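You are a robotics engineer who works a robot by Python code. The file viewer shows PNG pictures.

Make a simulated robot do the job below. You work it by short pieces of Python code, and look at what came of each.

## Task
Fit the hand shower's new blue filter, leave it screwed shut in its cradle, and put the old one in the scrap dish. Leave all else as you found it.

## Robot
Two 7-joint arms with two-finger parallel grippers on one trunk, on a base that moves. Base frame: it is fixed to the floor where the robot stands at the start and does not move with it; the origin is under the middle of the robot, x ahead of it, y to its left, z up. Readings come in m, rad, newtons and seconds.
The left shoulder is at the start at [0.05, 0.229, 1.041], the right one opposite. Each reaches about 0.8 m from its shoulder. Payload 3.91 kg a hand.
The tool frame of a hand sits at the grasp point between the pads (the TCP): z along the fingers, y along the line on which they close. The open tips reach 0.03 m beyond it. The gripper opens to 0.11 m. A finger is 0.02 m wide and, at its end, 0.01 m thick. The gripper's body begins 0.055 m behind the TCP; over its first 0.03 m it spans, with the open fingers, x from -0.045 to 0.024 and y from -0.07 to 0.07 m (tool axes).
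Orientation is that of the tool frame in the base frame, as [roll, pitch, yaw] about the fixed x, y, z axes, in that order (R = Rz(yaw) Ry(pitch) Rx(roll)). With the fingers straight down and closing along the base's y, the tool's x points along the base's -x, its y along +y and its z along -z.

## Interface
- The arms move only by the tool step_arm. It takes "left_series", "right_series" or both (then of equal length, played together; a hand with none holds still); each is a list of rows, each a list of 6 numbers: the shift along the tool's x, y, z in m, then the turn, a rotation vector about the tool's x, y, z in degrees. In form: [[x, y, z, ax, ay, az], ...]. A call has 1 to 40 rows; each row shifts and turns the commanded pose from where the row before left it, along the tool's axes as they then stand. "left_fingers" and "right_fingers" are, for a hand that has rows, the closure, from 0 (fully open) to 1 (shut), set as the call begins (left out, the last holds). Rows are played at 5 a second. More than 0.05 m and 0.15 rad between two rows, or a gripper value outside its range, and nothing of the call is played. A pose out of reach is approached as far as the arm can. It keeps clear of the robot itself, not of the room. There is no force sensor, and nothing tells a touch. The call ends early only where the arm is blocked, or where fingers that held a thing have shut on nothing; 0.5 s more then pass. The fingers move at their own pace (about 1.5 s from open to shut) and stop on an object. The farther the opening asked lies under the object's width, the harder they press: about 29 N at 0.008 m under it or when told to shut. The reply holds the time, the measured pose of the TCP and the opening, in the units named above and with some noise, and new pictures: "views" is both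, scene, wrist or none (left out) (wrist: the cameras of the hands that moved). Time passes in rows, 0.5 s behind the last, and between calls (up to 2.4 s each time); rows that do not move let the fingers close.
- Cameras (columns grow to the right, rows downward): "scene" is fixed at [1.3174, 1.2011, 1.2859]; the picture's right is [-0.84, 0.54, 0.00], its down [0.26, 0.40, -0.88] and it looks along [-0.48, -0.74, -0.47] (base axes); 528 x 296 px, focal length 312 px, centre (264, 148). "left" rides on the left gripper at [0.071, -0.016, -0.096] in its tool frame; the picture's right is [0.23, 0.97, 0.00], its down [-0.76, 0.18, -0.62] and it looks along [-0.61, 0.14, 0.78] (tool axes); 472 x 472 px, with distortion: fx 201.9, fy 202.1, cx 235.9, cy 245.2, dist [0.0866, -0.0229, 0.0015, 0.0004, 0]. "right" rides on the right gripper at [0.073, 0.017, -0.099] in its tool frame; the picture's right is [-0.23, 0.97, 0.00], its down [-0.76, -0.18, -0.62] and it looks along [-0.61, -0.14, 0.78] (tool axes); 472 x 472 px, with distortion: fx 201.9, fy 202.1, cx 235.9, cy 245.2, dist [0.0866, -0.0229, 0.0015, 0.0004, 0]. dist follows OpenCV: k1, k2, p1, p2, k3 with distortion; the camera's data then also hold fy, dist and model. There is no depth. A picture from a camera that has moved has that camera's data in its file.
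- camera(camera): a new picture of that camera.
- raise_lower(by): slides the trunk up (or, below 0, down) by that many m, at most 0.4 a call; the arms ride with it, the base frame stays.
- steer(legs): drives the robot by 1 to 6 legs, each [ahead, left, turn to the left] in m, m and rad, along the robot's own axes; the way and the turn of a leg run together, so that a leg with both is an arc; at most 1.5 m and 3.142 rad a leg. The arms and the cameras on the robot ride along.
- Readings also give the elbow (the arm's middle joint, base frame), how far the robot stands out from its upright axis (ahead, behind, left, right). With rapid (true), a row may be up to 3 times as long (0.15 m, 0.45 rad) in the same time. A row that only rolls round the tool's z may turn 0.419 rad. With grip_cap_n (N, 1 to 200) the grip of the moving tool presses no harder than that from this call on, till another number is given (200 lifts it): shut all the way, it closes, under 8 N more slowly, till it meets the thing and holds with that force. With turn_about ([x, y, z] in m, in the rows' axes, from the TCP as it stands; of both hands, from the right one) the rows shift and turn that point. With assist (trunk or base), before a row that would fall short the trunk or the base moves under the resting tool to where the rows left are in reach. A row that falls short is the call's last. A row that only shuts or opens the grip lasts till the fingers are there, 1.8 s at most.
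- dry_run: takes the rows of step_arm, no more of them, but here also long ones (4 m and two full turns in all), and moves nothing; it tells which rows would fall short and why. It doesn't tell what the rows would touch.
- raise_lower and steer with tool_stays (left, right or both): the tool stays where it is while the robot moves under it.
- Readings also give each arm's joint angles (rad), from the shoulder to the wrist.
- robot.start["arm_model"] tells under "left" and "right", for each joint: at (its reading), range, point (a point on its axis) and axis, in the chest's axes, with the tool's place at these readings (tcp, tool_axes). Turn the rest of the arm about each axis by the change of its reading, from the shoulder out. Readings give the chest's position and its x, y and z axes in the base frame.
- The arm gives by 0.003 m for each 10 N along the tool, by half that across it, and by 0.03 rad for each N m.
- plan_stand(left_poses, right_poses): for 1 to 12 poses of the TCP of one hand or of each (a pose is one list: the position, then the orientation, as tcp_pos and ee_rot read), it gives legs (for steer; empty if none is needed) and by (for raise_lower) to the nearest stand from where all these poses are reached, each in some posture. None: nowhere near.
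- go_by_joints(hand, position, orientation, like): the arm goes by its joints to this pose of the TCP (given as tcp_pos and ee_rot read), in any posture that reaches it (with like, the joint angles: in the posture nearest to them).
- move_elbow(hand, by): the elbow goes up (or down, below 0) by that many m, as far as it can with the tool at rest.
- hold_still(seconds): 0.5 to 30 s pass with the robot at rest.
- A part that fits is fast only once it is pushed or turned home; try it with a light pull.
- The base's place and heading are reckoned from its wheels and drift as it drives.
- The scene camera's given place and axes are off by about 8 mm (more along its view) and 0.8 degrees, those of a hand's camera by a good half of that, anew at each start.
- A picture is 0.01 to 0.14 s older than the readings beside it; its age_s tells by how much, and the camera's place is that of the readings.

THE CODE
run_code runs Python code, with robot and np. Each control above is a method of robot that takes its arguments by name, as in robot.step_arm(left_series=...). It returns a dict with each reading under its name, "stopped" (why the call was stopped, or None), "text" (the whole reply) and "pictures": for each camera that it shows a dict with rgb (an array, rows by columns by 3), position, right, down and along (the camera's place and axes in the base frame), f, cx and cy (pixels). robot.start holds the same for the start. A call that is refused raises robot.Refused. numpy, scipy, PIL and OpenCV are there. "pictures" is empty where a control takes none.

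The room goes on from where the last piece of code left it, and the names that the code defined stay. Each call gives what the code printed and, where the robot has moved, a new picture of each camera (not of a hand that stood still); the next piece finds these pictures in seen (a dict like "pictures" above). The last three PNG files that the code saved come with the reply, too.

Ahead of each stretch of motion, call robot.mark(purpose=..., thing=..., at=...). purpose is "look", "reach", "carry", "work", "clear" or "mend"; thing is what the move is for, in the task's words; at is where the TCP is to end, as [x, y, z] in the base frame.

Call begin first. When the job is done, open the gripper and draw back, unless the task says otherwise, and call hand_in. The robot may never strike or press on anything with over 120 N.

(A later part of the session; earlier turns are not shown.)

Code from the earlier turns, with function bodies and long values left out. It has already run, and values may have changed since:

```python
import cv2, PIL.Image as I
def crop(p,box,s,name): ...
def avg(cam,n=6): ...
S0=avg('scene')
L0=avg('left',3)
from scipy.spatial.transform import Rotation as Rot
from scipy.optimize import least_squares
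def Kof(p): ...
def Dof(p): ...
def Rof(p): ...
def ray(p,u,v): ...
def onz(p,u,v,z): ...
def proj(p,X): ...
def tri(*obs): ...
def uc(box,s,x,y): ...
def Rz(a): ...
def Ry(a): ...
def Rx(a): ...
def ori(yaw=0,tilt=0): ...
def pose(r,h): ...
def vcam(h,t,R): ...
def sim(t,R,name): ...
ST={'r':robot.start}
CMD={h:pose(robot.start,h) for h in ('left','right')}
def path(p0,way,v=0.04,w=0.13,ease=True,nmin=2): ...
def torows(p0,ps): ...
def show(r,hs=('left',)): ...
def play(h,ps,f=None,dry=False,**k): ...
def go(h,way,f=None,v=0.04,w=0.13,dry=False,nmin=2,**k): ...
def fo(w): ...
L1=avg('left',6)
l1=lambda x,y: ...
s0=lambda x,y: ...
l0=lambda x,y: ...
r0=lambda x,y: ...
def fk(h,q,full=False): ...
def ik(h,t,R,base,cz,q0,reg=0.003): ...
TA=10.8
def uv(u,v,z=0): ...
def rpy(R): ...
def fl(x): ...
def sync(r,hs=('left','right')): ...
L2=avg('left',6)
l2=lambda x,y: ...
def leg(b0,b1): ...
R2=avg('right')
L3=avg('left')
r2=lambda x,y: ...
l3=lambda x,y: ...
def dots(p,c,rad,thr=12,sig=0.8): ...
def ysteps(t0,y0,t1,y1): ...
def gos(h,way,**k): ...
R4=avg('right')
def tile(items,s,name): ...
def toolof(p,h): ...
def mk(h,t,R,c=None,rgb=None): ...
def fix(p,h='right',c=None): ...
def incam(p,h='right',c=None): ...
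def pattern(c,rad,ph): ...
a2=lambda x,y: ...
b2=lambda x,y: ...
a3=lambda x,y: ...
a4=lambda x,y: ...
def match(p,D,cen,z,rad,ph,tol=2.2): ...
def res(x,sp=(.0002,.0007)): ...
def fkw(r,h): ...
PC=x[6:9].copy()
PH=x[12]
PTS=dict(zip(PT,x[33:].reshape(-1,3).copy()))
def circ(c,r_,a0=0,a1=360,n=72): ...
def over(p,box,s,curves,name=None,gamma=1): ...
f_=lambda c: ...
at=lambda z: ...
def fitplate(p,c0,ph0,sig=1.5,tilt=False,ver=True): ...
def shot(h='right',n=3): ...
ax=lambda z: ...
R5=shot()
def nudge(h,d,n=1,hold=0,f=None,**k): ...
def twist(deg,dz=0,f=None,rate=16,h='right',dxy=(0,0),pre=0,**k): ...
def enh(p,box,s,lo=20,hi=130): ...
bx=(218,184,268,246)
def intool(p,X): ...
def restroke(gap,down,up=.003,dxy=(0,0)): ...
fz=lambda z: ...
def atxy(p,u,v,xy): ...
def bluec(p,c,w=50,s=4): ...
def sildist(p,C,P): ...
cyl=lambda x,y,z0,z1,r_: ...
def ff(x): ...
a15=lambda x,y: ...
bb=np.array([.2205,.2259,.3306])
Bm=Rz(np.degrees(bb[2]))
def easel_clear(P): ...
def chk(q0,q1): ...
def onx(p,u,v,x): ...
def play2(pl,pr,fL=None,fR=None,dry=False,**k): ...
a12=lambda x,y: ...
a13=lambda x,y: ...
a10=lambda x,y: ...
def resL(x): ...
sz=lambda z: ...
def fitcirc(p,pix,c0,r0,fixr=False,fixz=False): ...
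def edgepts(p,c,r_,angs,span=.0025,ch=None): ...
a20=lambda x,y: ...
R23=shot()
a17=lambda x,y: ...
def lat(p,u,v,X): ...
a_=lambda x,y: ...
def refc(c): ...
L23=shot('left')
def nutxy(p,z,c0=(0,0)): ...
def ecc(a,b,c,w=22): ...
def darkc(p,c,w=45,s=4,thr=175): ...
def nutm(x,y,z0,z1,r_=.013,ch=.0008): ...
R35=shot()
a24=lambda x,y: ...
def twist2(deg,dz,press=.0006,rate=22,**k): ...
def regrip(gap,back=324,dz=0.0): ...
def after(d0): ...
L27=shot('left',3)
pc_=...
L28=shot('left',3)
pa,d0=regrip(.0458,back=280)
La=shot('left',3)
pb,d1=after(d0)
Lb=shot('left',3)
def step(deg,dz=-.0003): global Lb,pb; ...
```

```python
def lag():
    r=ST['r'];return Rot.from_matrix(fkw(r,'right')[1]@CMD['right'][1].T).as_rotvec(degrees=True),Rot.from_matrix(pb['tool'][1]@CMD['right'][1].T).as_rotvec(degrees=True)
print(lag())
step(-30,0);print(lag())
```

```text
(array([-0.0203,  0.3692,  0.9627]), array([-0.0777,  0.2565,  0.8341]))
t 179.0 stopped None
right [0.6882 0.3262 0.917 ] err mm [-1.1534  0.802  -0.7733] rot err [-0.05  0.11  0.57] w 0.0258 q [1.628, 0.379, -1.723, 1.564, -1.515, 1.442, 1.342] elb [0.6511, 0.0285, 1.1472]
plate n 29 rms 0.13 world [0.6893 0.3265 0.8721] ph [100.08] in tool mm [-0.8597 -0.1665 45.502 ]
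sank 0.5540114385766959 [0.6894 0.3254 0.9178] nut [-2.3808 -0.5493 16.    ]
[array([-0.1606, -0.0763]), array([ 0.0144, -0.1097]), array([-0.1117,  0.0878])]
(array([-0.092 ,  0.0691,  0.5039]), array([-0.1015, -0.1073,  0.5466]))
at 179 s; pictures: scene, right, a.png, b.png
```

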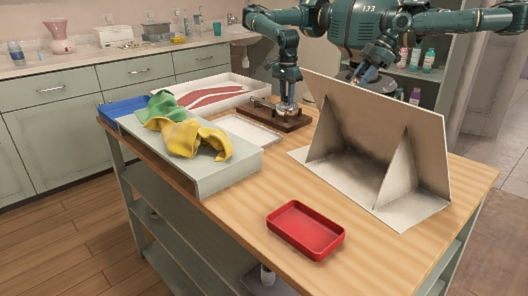

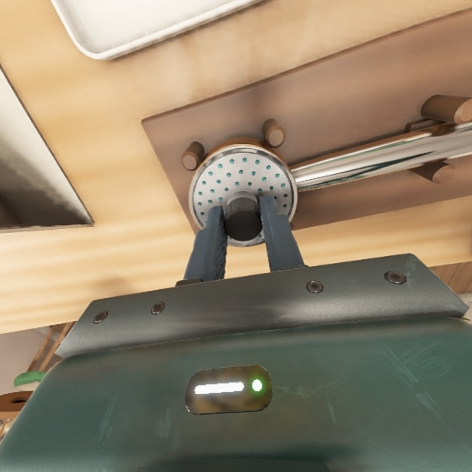

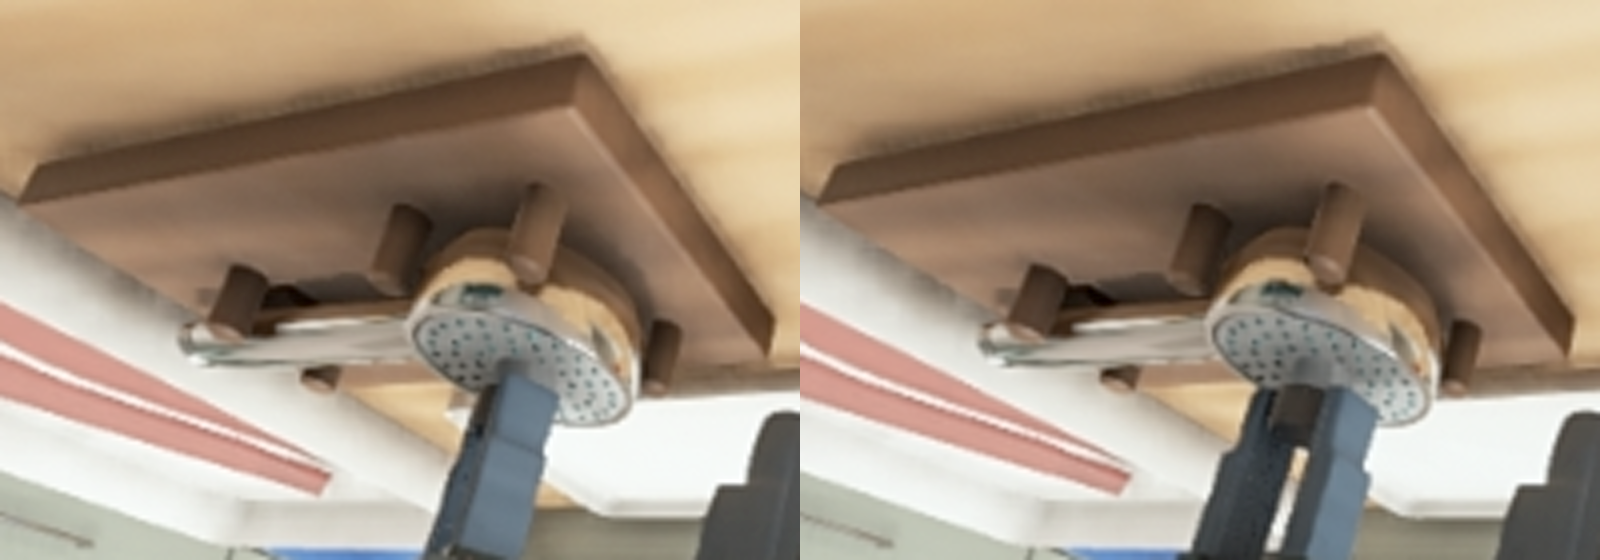

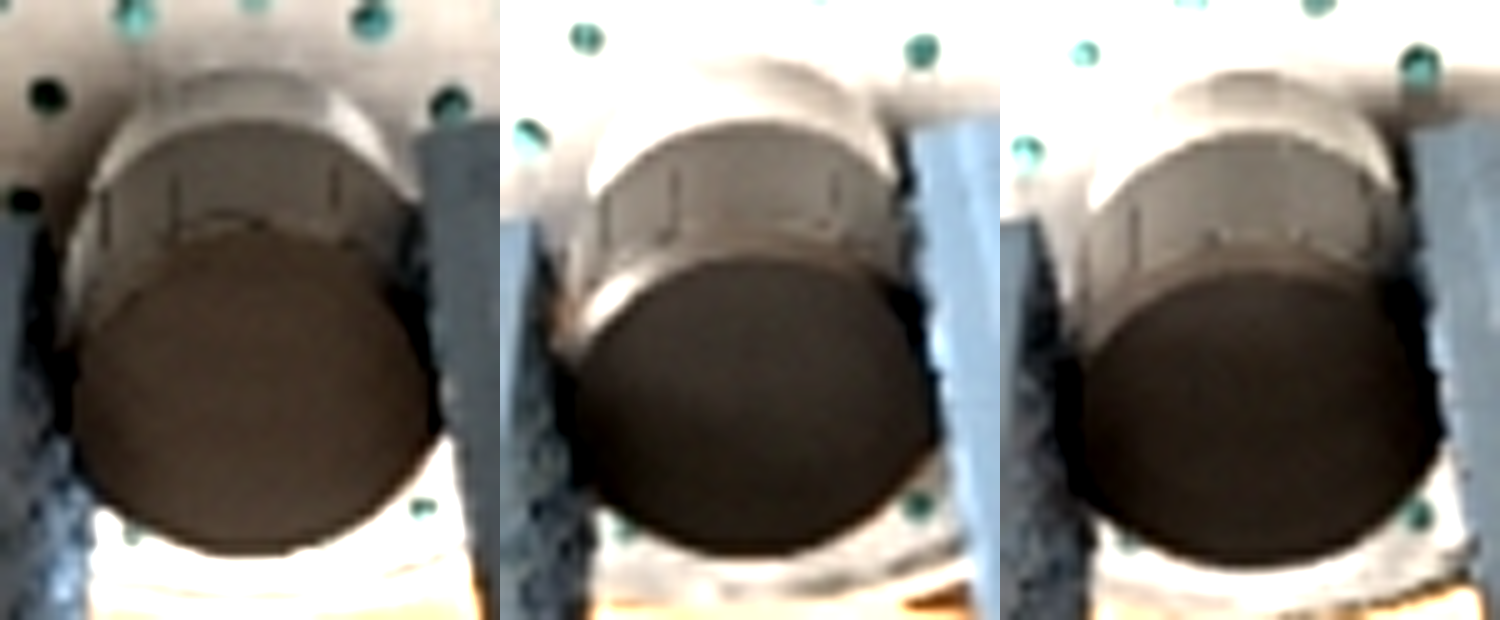

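```python
t,R=CMD['right'];r=play('right',[(t+[0,0,.0012],R@Rz(-.5)),(t+[0,0,.0025],R@Rz(-1))])
p=shot();d=intool(p,fitplate(p,PC,PH))
assert d[2]<.046
r=nudge('right',(0,0,.0042),2)
p=shot();fitplate(p,PC,PH,tilt=True)
robot.mark(purpose='clear',thing='hand shower',at=fl(CMD['right'][0]+[0,0,.1]))
r=nudge('right',(0,0,0),1,f=fo(.05))
R40=shot();x40=fitplate(R40,PC,PH,tilt=True);x5=fitplate(R5,PC,PH,tilt=True);L29=shot('left')
nc=lambda c:refc(c)[1:2]+[circ(c[:3]+[0,0,.0301],.013)]
I.fromarray(np.hstack([over(q_,(178,130,308,260),6,nc(c),gamma=.8) for q_,c in ((R5,x5),(R40,x40))])).save('a.png')
I.fromarray(np.hstack([over(q_,(45,125,185,235),5,[],gamma=.8) for q_ in (L23,L29)])).save('b.png')
```

```text
t 179.5 stopped None
right [0.688  0.3258 0.9177] err mm [-1.3534  0.402  -2.5733] rot err [0.17 0.21 0.03] w 0.0257 q [1.63, 0.382, -1.721, 1.569, -1.513, 1.44, 1.335] elb [0.6514, 0.028, 1.1431]
plate n 28 rms 0.13 world [0.6883 0.3266 0.8722] ph [100.7] in tool mm [-0.879  -0.1665 45.5831]
t 180.1 stopped None
right [0.6882 0.3262 0.917 ] err mm [-1.1534  0.802   0.9267] rot err [ 0.01  0.06 -0.03] w 0.0257 q [1.628, 0.379, -1.723, 1.566, -1.515, 1.442, 1.333] elb [0.6523, 0.0293, 1.1436]
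plate n 29 rms 0.16 world [0.6891 0.3272 0.8712] ph [100.78  -0.41   1.15] in tool mm [-0.9307 -0.1508 45.3792]
t 180.9 stopped None
right [0.6899 0.3257 0.9145] err mm [ 0.5466  0.302  -1.5733] rot err [ 0.01  0.06 -0.03] w 0.0498 q [1.627, 0.379, -1.724, 1.566, -1.517, 1.44, 1.335] elb [0.6535, 0.0306, 1.1446]
plate n 34 rms 0.16 world [0.6894 0.3263 0.8708] ph [100.53  -0.09   0.18] in tool mm [-0.8393 -0.1001 44.4196]
plate n 34 rms 0.15 world [0.6892 0.3256 0.8709] ph [101.03  -0.26  -0.3 ] in tool mm [-0.9821 -0.6282 43.0798]
at 181 s; pictures: scene, right, a.png, b.png
```

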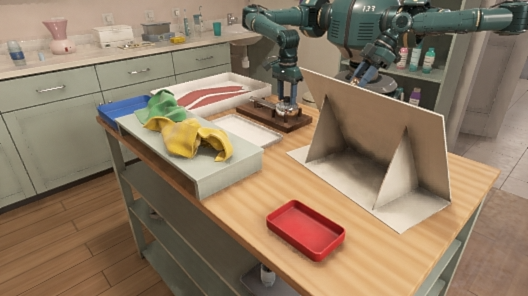

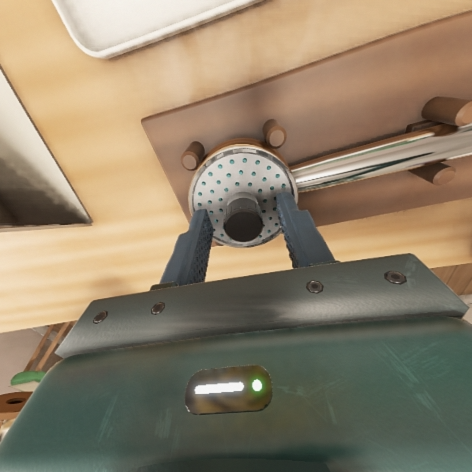

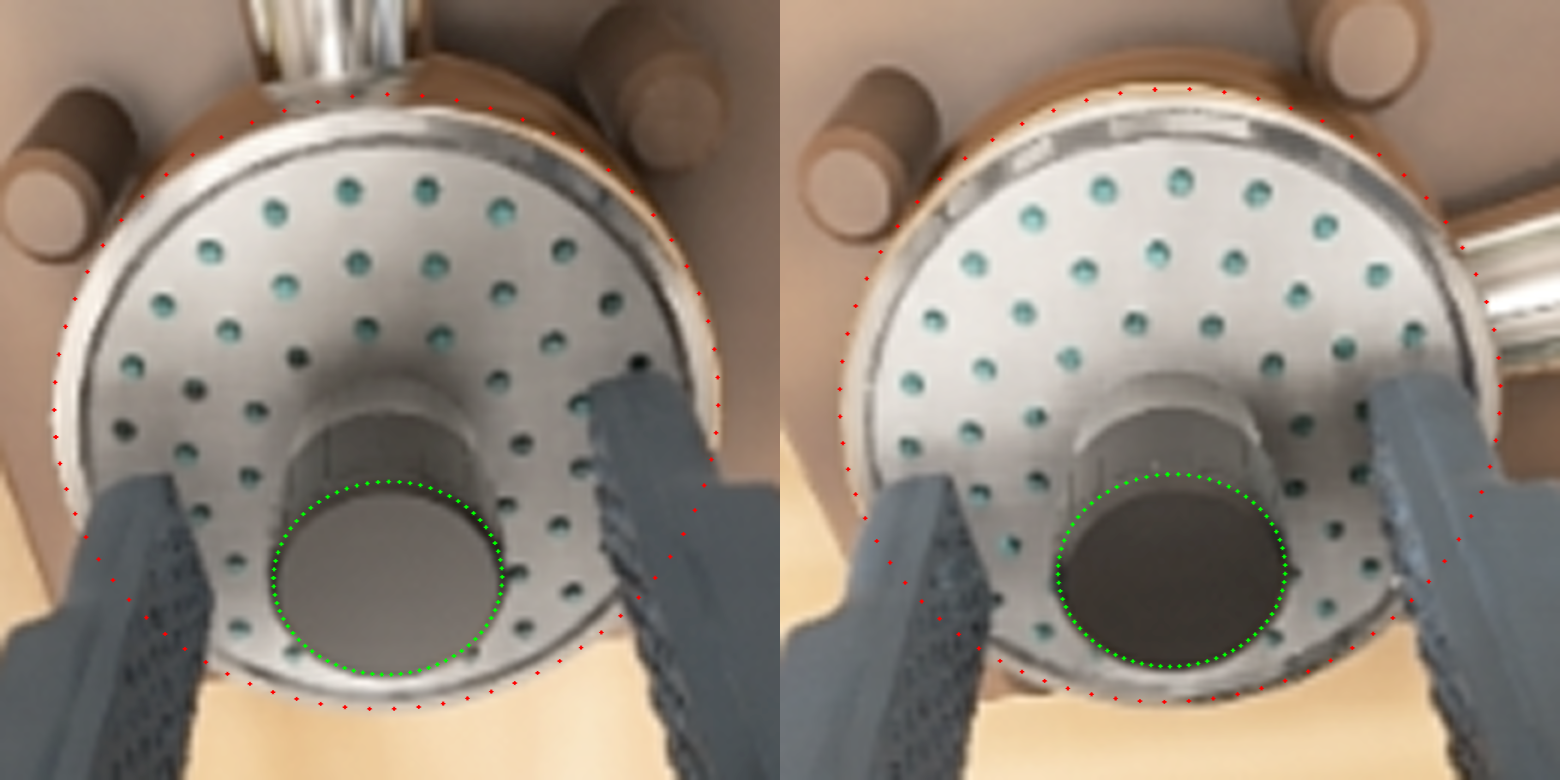

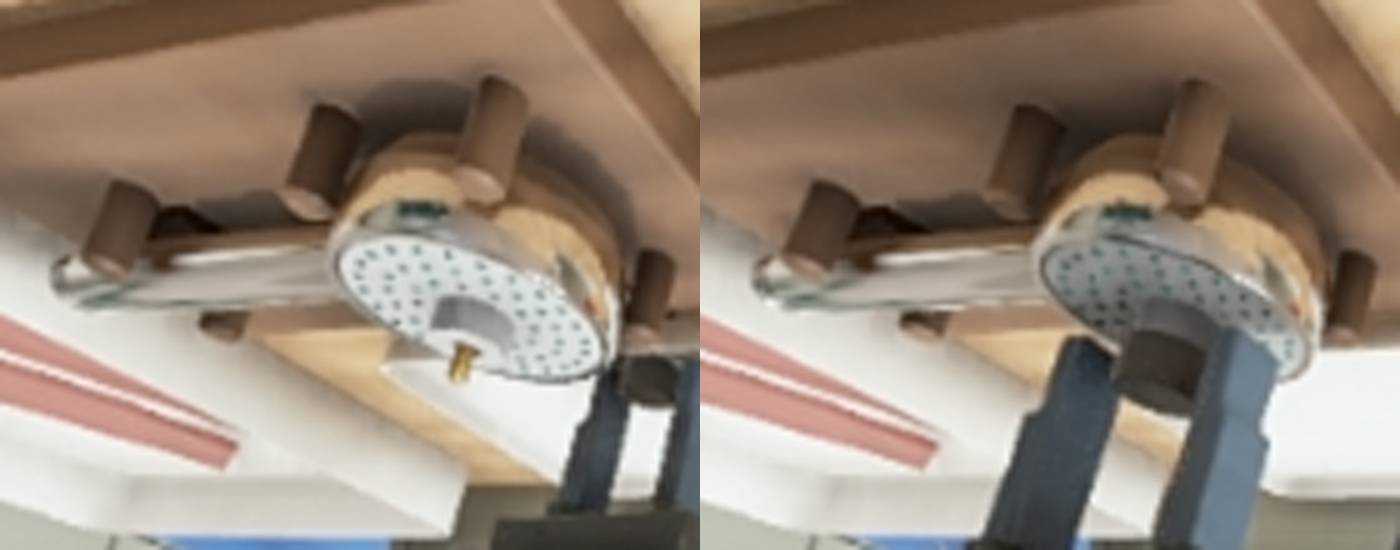

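```python
sS=lambda x,y:uc((200,70),9,x,y)
obS=[(PTS['c_nl'],sS(1008,425)),(PTS['c_fl'],sS(785,525)),(PTS['c_fr'],sS(325,340)),(np.r_[PC[:2],.9005],sS(783,245)),((.872,.2195,.8355),sS(275,405)),((*PTS['c_fl'][:2],.798),sS(785,570)),
     ((.4134,-.051-.06,1.019),uc((0,0),3,842,118)),((.4134,-.051+.06,1.019),uc((0,0),3,887,128))]
def sfix(c,p=S0):
    q=dict(p);M=Rot.from_rotvec(c[3:]).as_matrix()@Rof(p);q['position']=p['position']+c[:3];q['right'],q['down'],q['along']=M.T;return q
s=least_squares(lambda c:np.r_[c[:3]/.01,c[3:]/.015,np.ravel([(proj(sfix(c),X)[0]-o)/.6 for X,o in obS])],np.zeros(6),x_scale=.001);print(s.x,s.fun.round(1));cS=s.x;SS=sfix(cS)
s3=lambda x,y:uc((0,0),3,x,y)
for n,(x_,y_,z) in dict(e1=(860,459,.8),e2=(1200,700,.8),e3=(1353,605,.8),t1=(1502,512,.798),tl=(1215,888,.798),tf=(930,888,.798),t2=(290,350,.798),d1=(885,595,.825),d2=(1043,693,.825),d3=(955,765,.825),d4=(792,655,.825),dbot=(953,787,.798),et1=(899,202,1.07),et2=(1330,347,1.07),b1=(290,322,.83),b2=(445,285,.83)).items(): print(n,onz(SS,*s3(x_,y_),z),Rz(-TA)@onz(SS,*s3(x_,y_),z))
def floor(p,z=0,mask=None):
    X,Y=np.meshgrid(np.linspace(2.2,-.8,500),np.linspace(2.5,-.5,500),indexing='ij');P=np.c_[X.ravel(),Y.ravel(),np.full(X.size,z)]
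    c=(P-p['position'])@Rof(p);ok=(c[:,2]>0)&(np.hypot(c[:,0],c[:,1])<1.7*c[:,2]);Q=proj(p,P).astype(np.float32);Q[~ok]=-9
    im=cv2.remap(p['rgb'],Q[:,0].reshape(500,500),Q[:,1].reshape(500,500),cv2.INTER_LINEAR)
    for g in np.arange(-.5,2.6,.5):
        j=int((2.5-g)/3*499);i=int((2.2-g)/3*499);cv2.line(im,(j,0),(j,499),(0,255,255),1);cv2.line(im,(0,i),(499,i),(0,255,255),1);cv2.putText(im,'y%.1f'%g,(j+2,495),0,.4,(255,255,0));cv2.putText(im,'x%.1f'%g,(2,i-2),0,.4,(255,255,0))
    return im
ims=[floor(p_) for p_ in (fix(L0,'left'),fix(L1,'left'),fix(L3,'left'),SS,fix(R4),R35)]
I.fromarray(np.vstack([np.hstack(ims[:3]),np.hstack(ims[3:])])).save('a.png')
```

```text
[ 0.0185  0.0125 -0.0037 -0.0069 -0.0151  0.0117] [ 1.9  1.2 -0.4 -0.5 -1.   0.8  0.8 -0.5  0.1  0.4 -0.8 -0.8 -0.2 -0.4 -0.4  0.4 -0.1  1.1  0.4 -0.2 -0.   0. ]
e1 [0.8282 0.5215 0.8   ] [0.9113 0.3571 0.8   ]
e2 [0.8318 0.94   0.8   ] [0.9932 0.7675 0.8   ]
e3 [0.6382 0.9382 0.8   ] [0.8027 0.802  0.8   ]
t1 [0.3868 0.9343 0.798 ] [0.555  0.8453 0.798 ]
tl [0.9504 1.0402 0.798 ] [1.1285 0.8437 0.798 ]
tf [1.0877 0.9517 0.798 ] [1.2467 0.7311 0.798 ]
t2 [ 1.294  -0.1593  0.798 ] [ 1.2412 -0.3989  0.798 ]
d1 [0.9659 0.746  0.825 ] [1.0885 0.5518 0.825 ]
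d2 [0.9413 0.8919 0.825 ] [1.0917 0.6997 0.825 ]
d3 [1.0333 0.9077 0.825 ] [1.1851 0.698  0.825 ]
d4 [1.0645 0.7653 0.825 ] [1.189  0.5523 0.825 ]
dbot [1.0285 0.9029 0.798 ] [1.1795 0.6942 0.798 ]
et1 [0.8069 0.5439 1.07  ] [0.8945 0.3831 1.07  ]
et2 [0.812  0.9522 1.07  ] [0.9761 0.7832 1.07  ]
b1 [ 1.2837 -0.1792  0.83  ] [ 1.2274 -0.4166  0.83  ]
b2 [ 1.0661 -0.2162  0.83  ] [ 1.0067 -0.4121  0.83  ]
at 181 s; pictures: a.png
```

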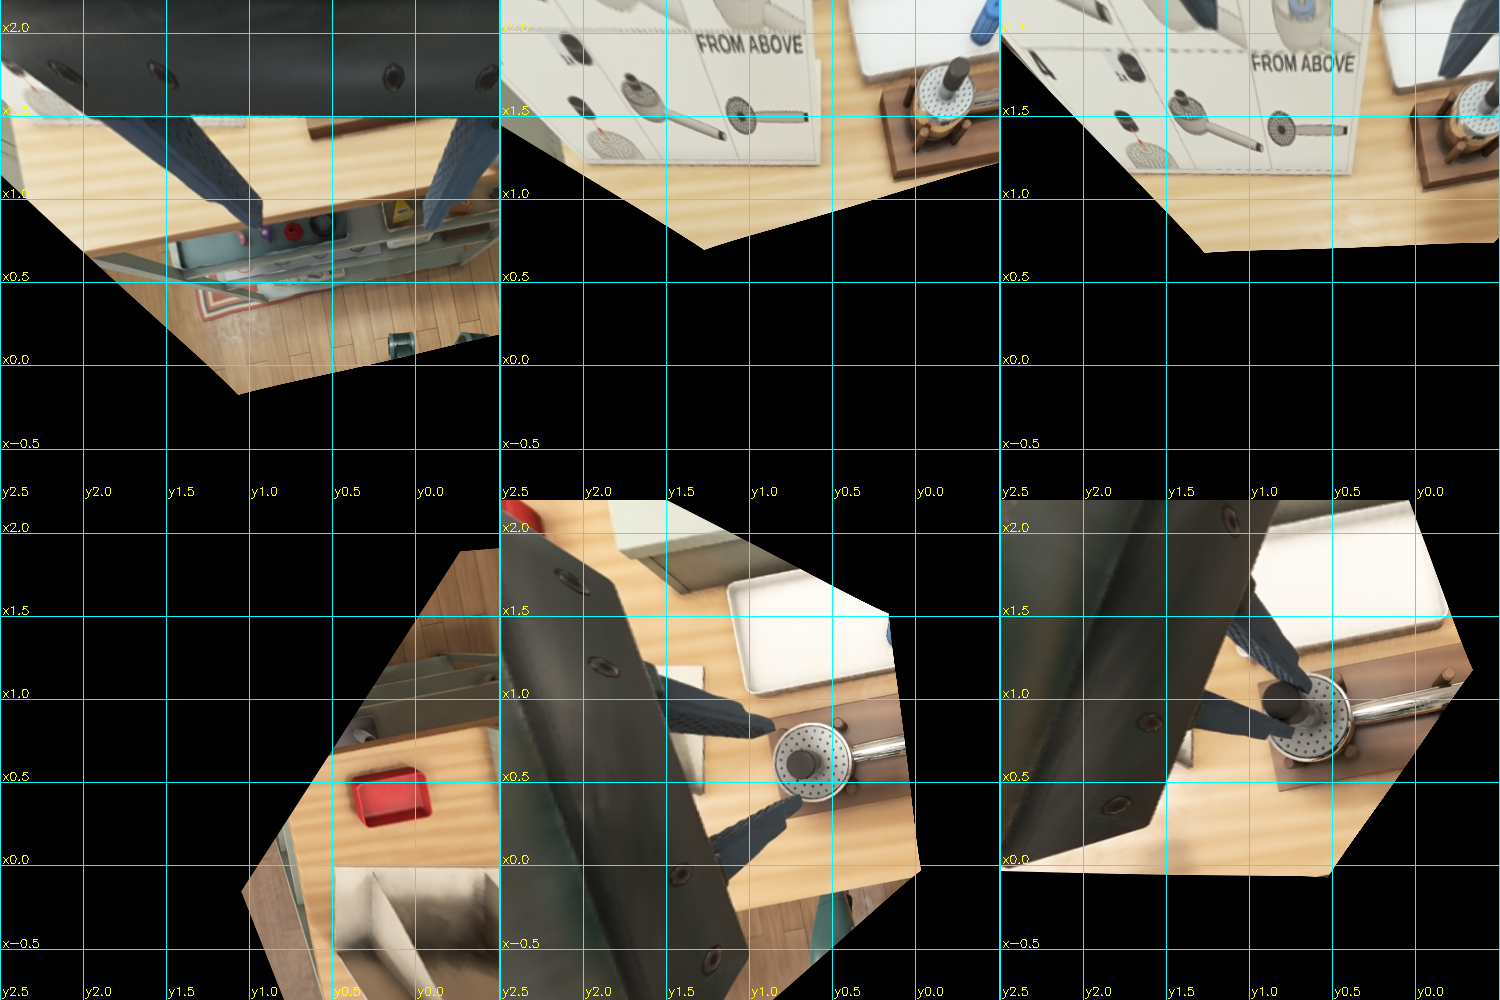

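```python
def pano(p,az0,az1,el0,el1,s=12):
    A,E=np.meshgrid(np.radians(np.arange(az1,az0,-1/s)),np.radians(np.arange(el1,el0,-1/s)))
    D=np.c_[(np.cos(A)*np.cos(E)).ravel(),(np.sin(A)*np.cos(E)).ravel(),np.sin(E).ravel()];c=D@Rof(p);ok=(c[:,2]>0)&(np.hypot(c[:,0],c[:,1])<1.7*c[:,2])
    Q=proj(p,D+p['position']).astype(np.float32);Q[~ok]=-9;im=cv2.remap(p['rgb'],Q[:,0].reshape(A.shape),Q[:,1].reshape(A.shape),cv2.INTER_CUBIC)
    for a in range(int(np.ceil(az0/10)*10),int(az1),10): cv2.putText(im,'|%d'%a,(int((az1-a)*s),12),0,.45,(255,255,0))
    return im
I.fromarray(np.vstack([pano(fix(q_,'left'),-55,70,-35,8) for q_ in (L1,L2)])).save('a.png')
I.fromarray(np.vstack([pano(fix(R4),30,180,-60,0,10),pano(R40,110,260,-60,0,10)])).save('b.png')
I.fromarray(np.hstack([pano(R23,30,90,-50,-5,12),pano(fix(R2),-65,-5,-50,-5,12)])).save('c.png')
```

```text
at 181 s; pictures: a.png, b.png, c.png
```

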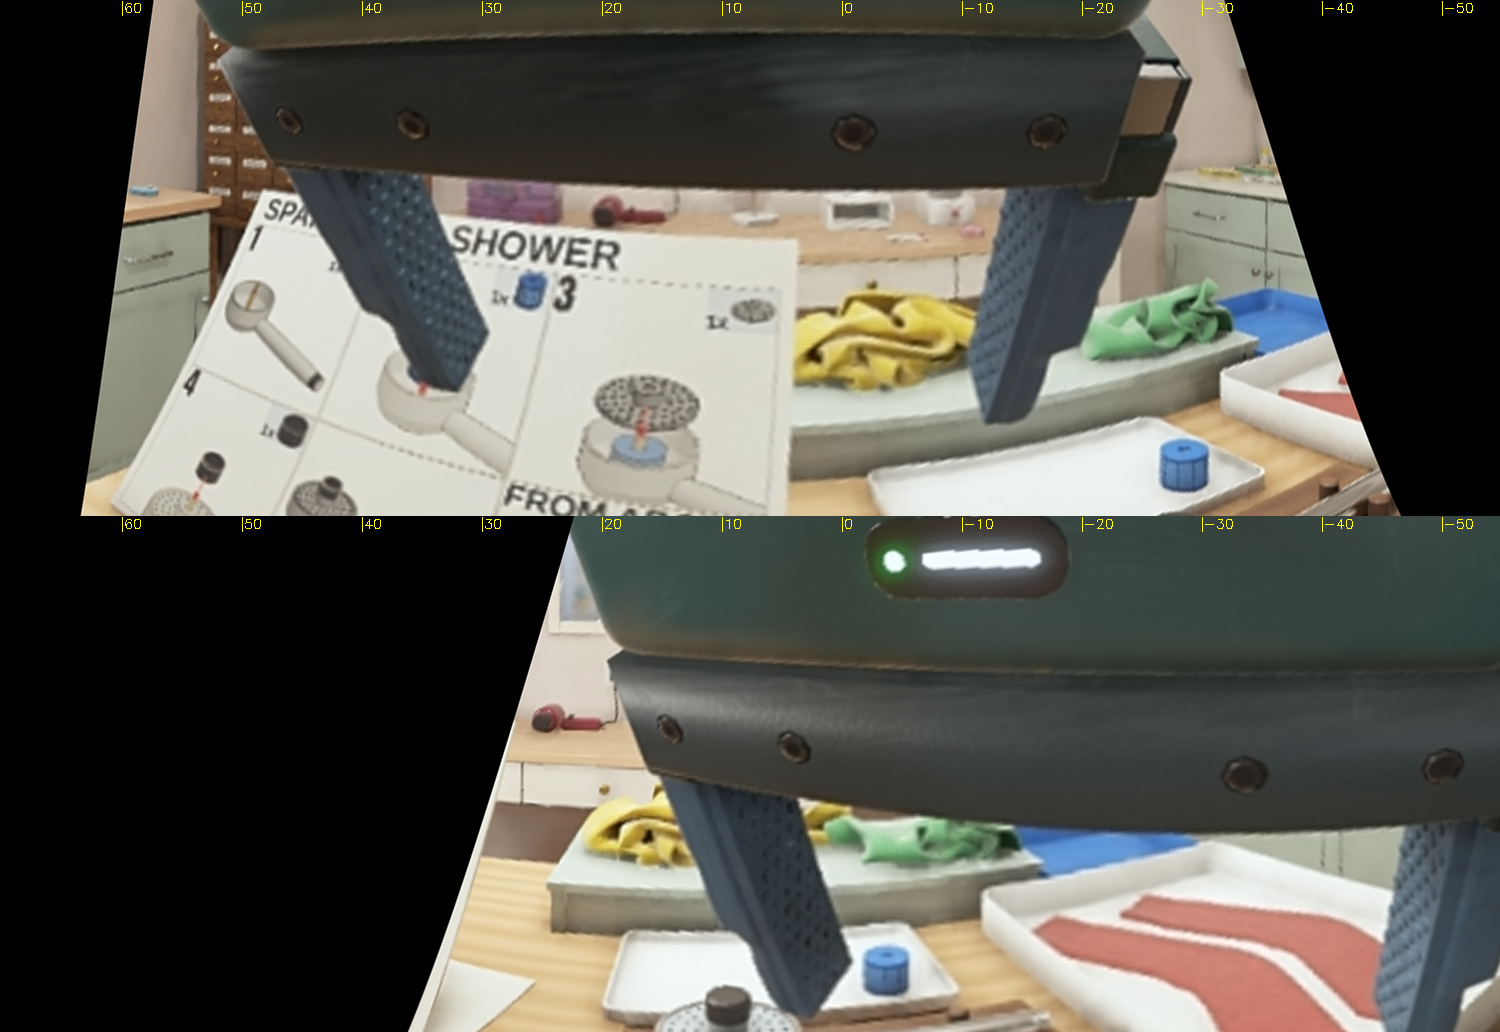

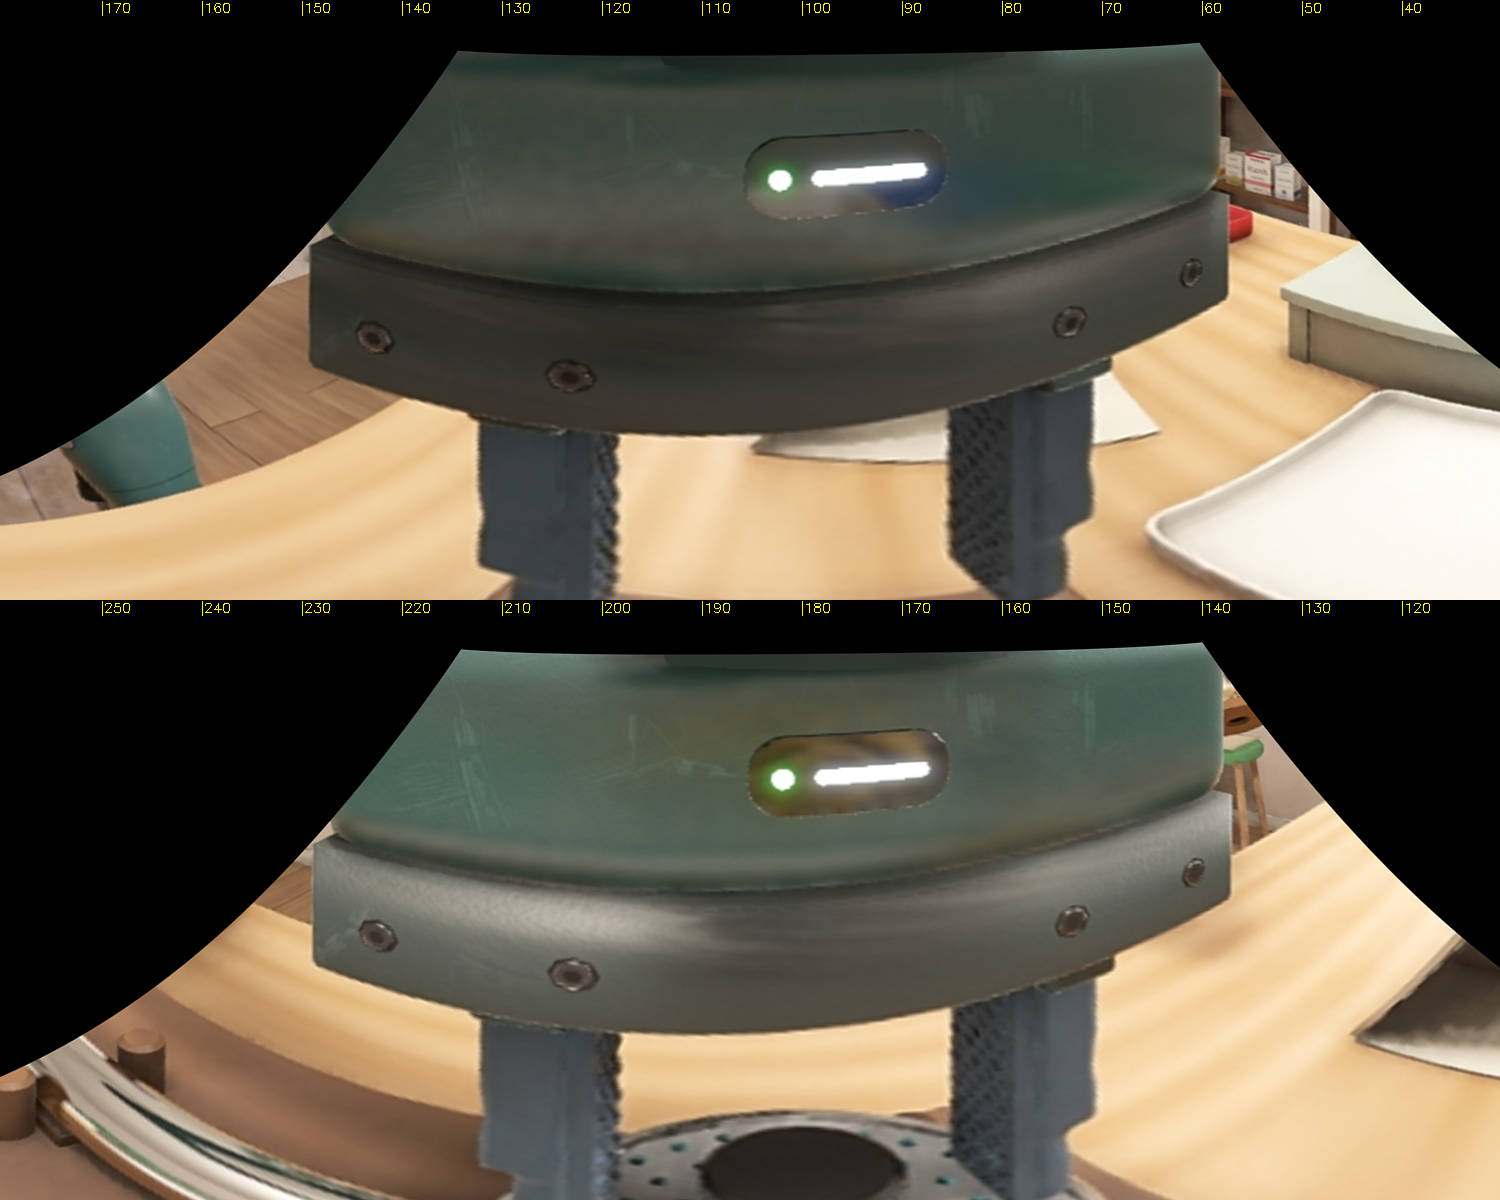

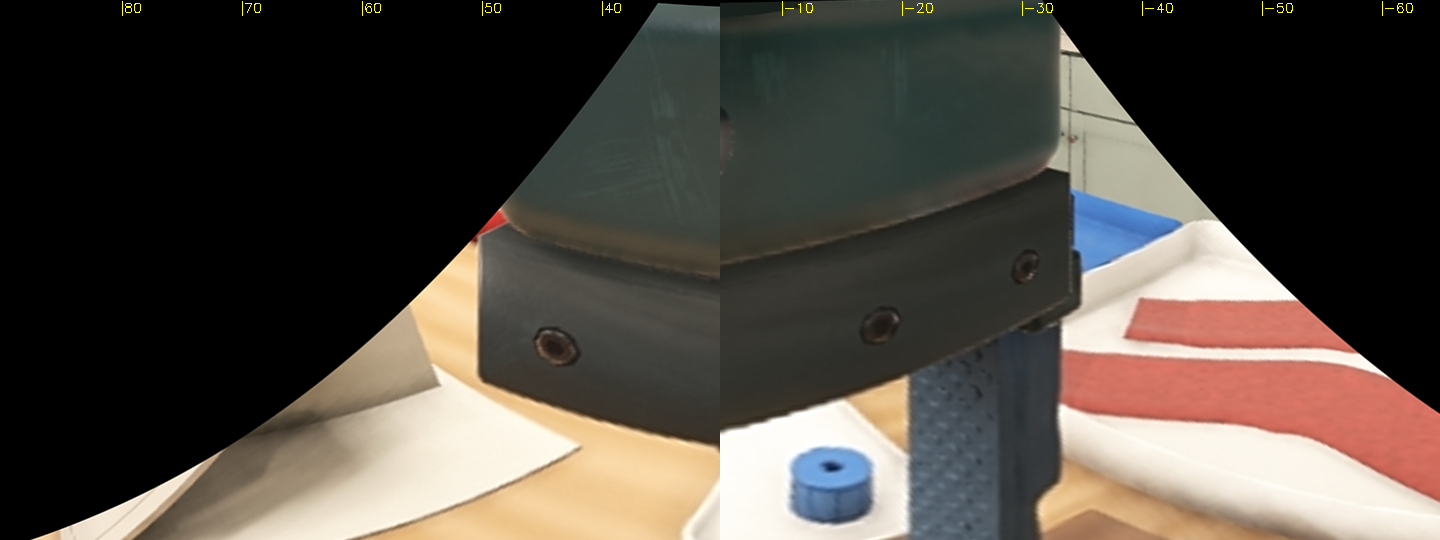

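```python
hd=np.degrees(bb[2]);bw=lambda x,y,z:Bm@[x,y,z]+[bb[0],bb[1],0]
tR,RR=CMD['right']
pr=path(CMD['right'],[(tR+[0,0,.06],RR),(bw(.33,-.22,1.125),ori(175))],v=.03)
pl=path(CMD['left'],[(bw(.36,.22,1.17),ori(hd-15,35))],v=.02)
print(play2(pl,pr,dry=True))
robot.mark(purpose='clear',thing='hand shower',at=fl(pr[-1][0]))
r=play2(pl,pr,fR=0);print(r['stands out'])
L30=shot('left');I.fromarray(pano(L30,-55,70,-45,8)).save('a.png')
```

```text
every row is in reach
t 184.2 stopped None
left [0.4881 0.552  1.1698] err mm [-1.4909  1.1537 -0.2   ] rot err [-0.04  0.22 -0.03] w 0.0394 q [2.358, 1.19, -1.602, 2.307, -1.351, 1.497, -2.239] elb [0.1911, 0.7525, 1.2229]
right [0.6066 0.1267 1.1227] err mm [ 2.5559  1.765  -2.3   ] rot err [-0.04 -0.11  0.3 ] w 0.1097 q [2.079, 0.997, -1.496, 2.105, -1.065, 1.848, 1.606] elb [0.5746, -0.1583, 1.2204]
[0.42, 0.295, 0.569, 0.539]
at 184 s; pictures: scene, right, left, a.png
```

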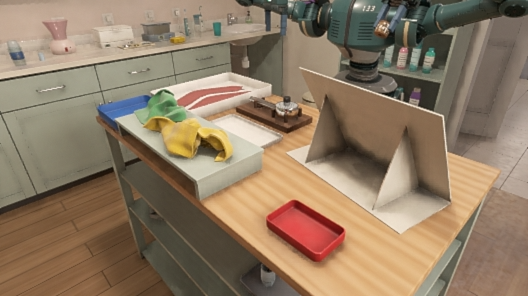

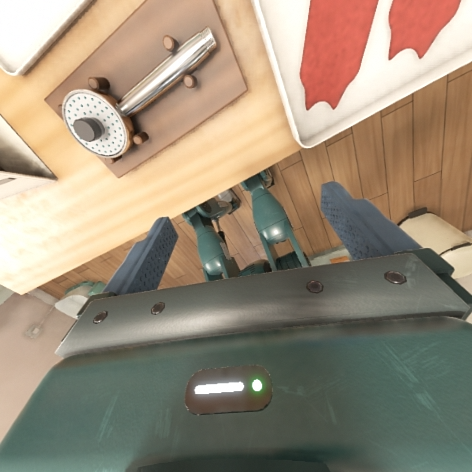

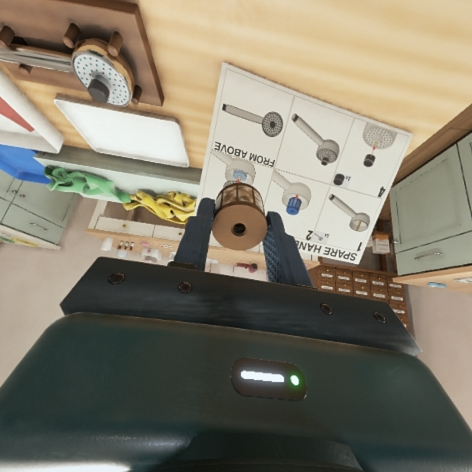

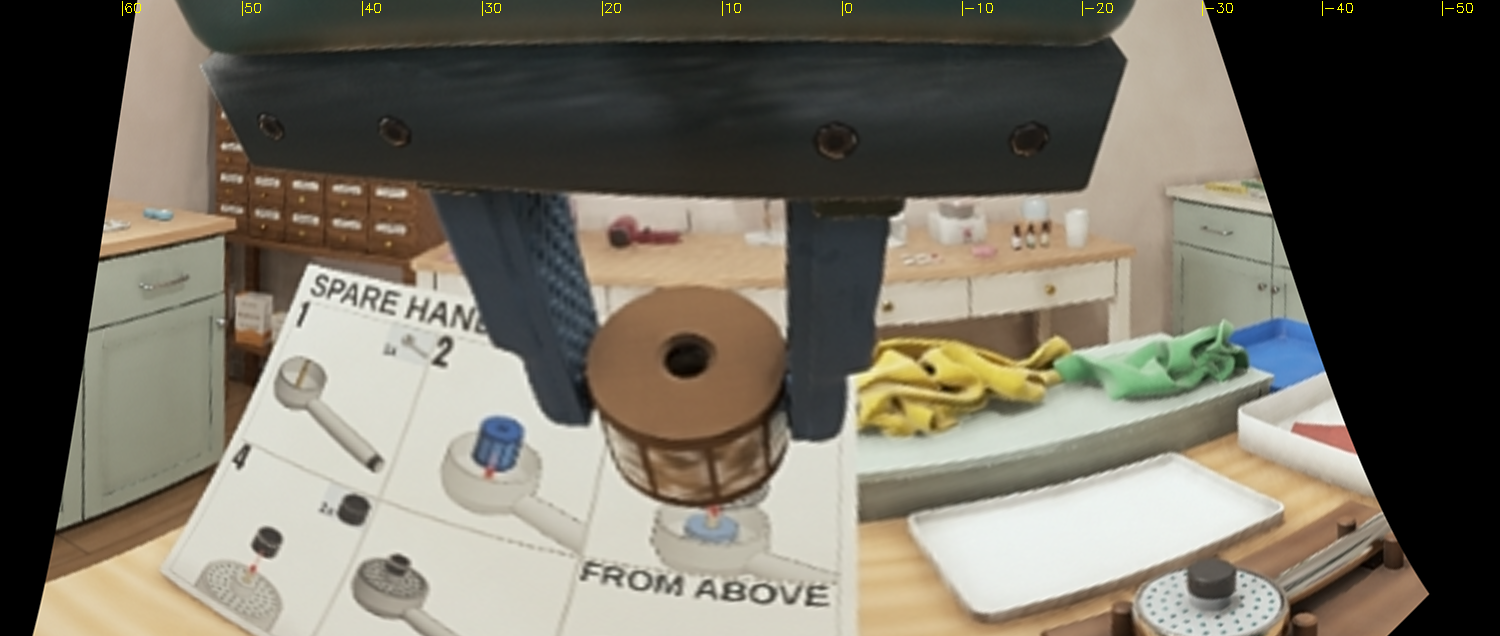

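```python
R41=shot()
I.fromarray(np.hstack([pano(R41,105,155,-55,0,15),pano(R40,115,165,-55,0,15)])).save('a.png')
print(R41['position'],R40['position'],L30['position'])
for xy in ((1450,385),(1584,400),(1350,445)): print(Rz(-TA)@onz(SS,*s3(*xy),0))
I.fromarray(np.hstack([floor(p_) for p_ in (R41,L30,fix(L0,'left'))])).save('b.png')
```

```text
[0.6785 0.1078 1.2273] [0.7653 0.3259 1.0183] [0.3663 0.5218 1.2136]
[-1.8059  0.3668  0.    ]
[-1.9674  0.6816  0.    ]
[-1.1688  0.2971  0.    ]
at 184 s; pictures: a.png, b.png
```

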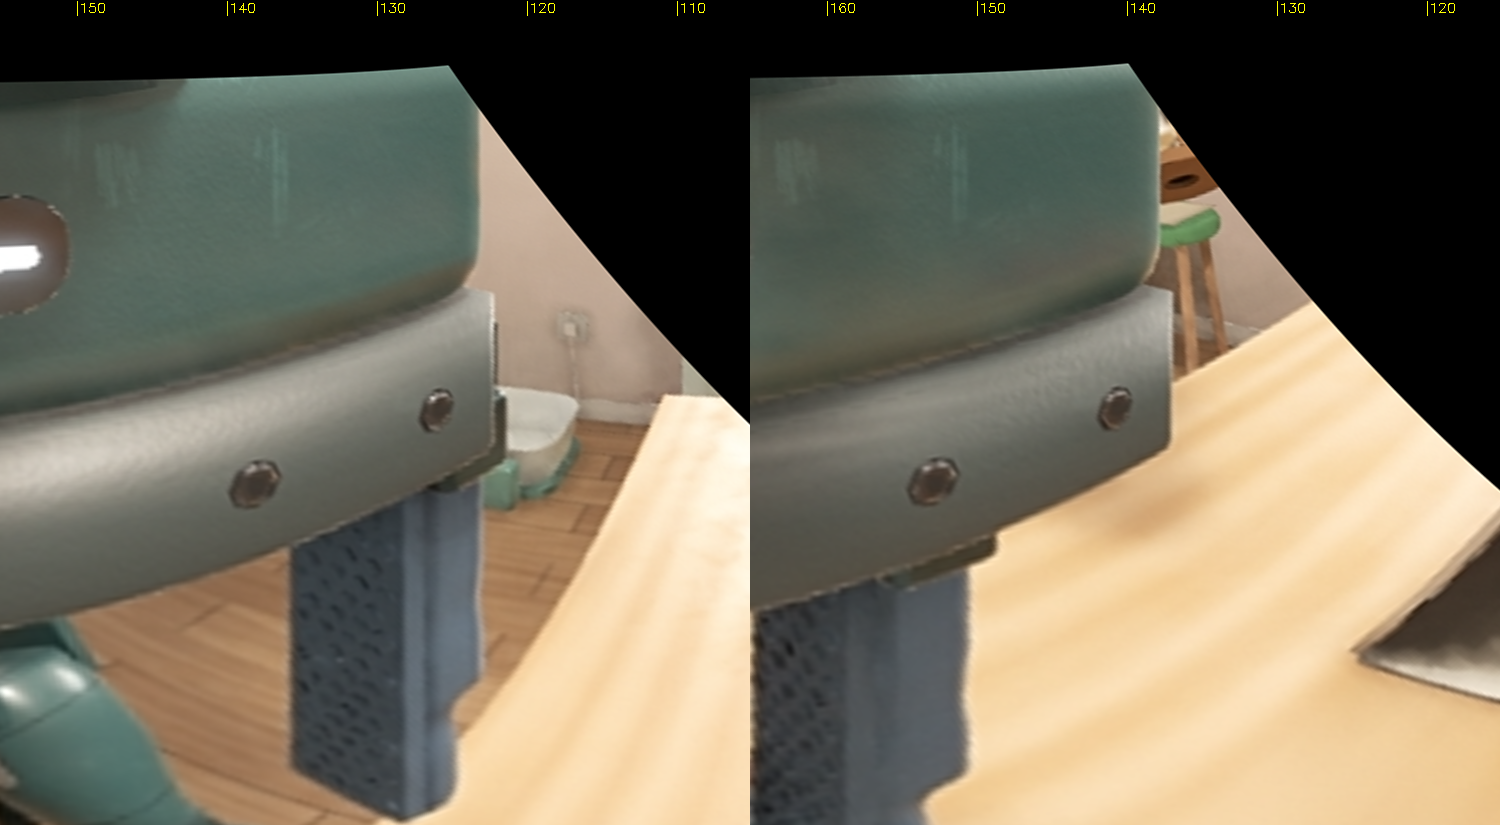

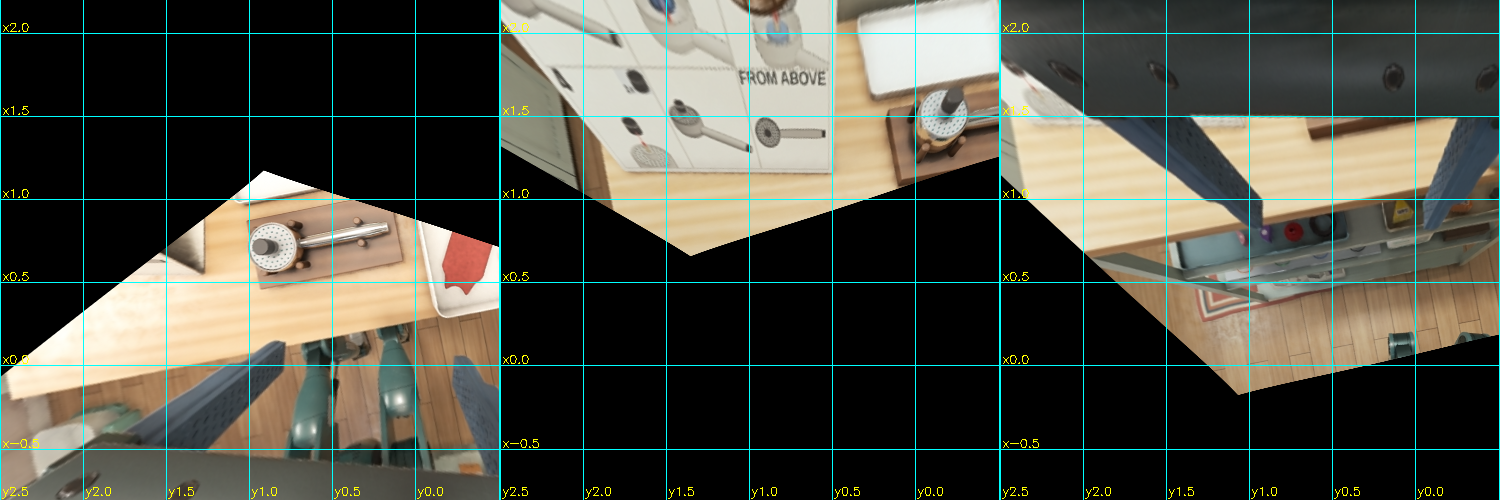

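```python
b0=np.array(r['robot x, y, heading']);bs=[b0]+[np.r_[uv(u,v)[:2],np.radians(TA+h)] for u,v,h in ((.16,.845,0),(.545,1.23,-90),(.90,1.22,-90))]
legs=[leg(a,b_) for a,b_ in zip(bs,bs[1:])];print(legs)
robot.mark(purpose='carry',thing='old filter to the scrap dish',at=fl(uv(1.139,.64,.853)))
r=robot.steer(legs=legs);print(r['text']);sync(r)
L31=shot('left');S4=sfix(cS,avg('scene',2));crop(L31,(0,0,472,300),3,'a.png')
```

```text
[[-0.04900555935533853, 0.6723948688204137, -0.1425044407846124], [-2.8458198457101464e-17, 0.604756585816035, -1.5707963267948968], [0.009999999999999775, 0.355, 0.0]]
clock: 199.2
left_tcp_pos: [0.9417, 1.0747, 1.1707]
left_ee_rot: [3.138, 0.613, 1.507]
left_grip_width: 0.0394
left_joint angles: [2.358, 1.192, -1.602, 2.313, -1.358, 1.496, -2.238]
left_elbow: [1.1828, 1.3442, 1.225]
right_tcp_pos: [0.5044, 1.015, 1.1229]
right_ee_rot: [3.141, -0.001, -1.783]
right_grip_width: 0.1097
right_joint angles: [2.079, 0.997, -1.496, 2.105, -1.063, 1.848, 1.606]
right_elbow: [0.2269, 1.0834, 1.2212]
trunk travel left (down, up): [-0.351, 0.152]
robot x, y, heading: [0.6534, 1.3848, -1.366]
stands out: [0.42, 0.295, 0.569, 0.54]
chest position: [0.6531, 1.3842, 1.13]
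chest axes: [[0.1999, -0.9798, -0.0001], [0.9798, 0.1999, 0.0006], [-0.0006, -0.0002, 1.0]]
cut short: leg 2
at 199 s; pictures: scene, right, left, a.png
```

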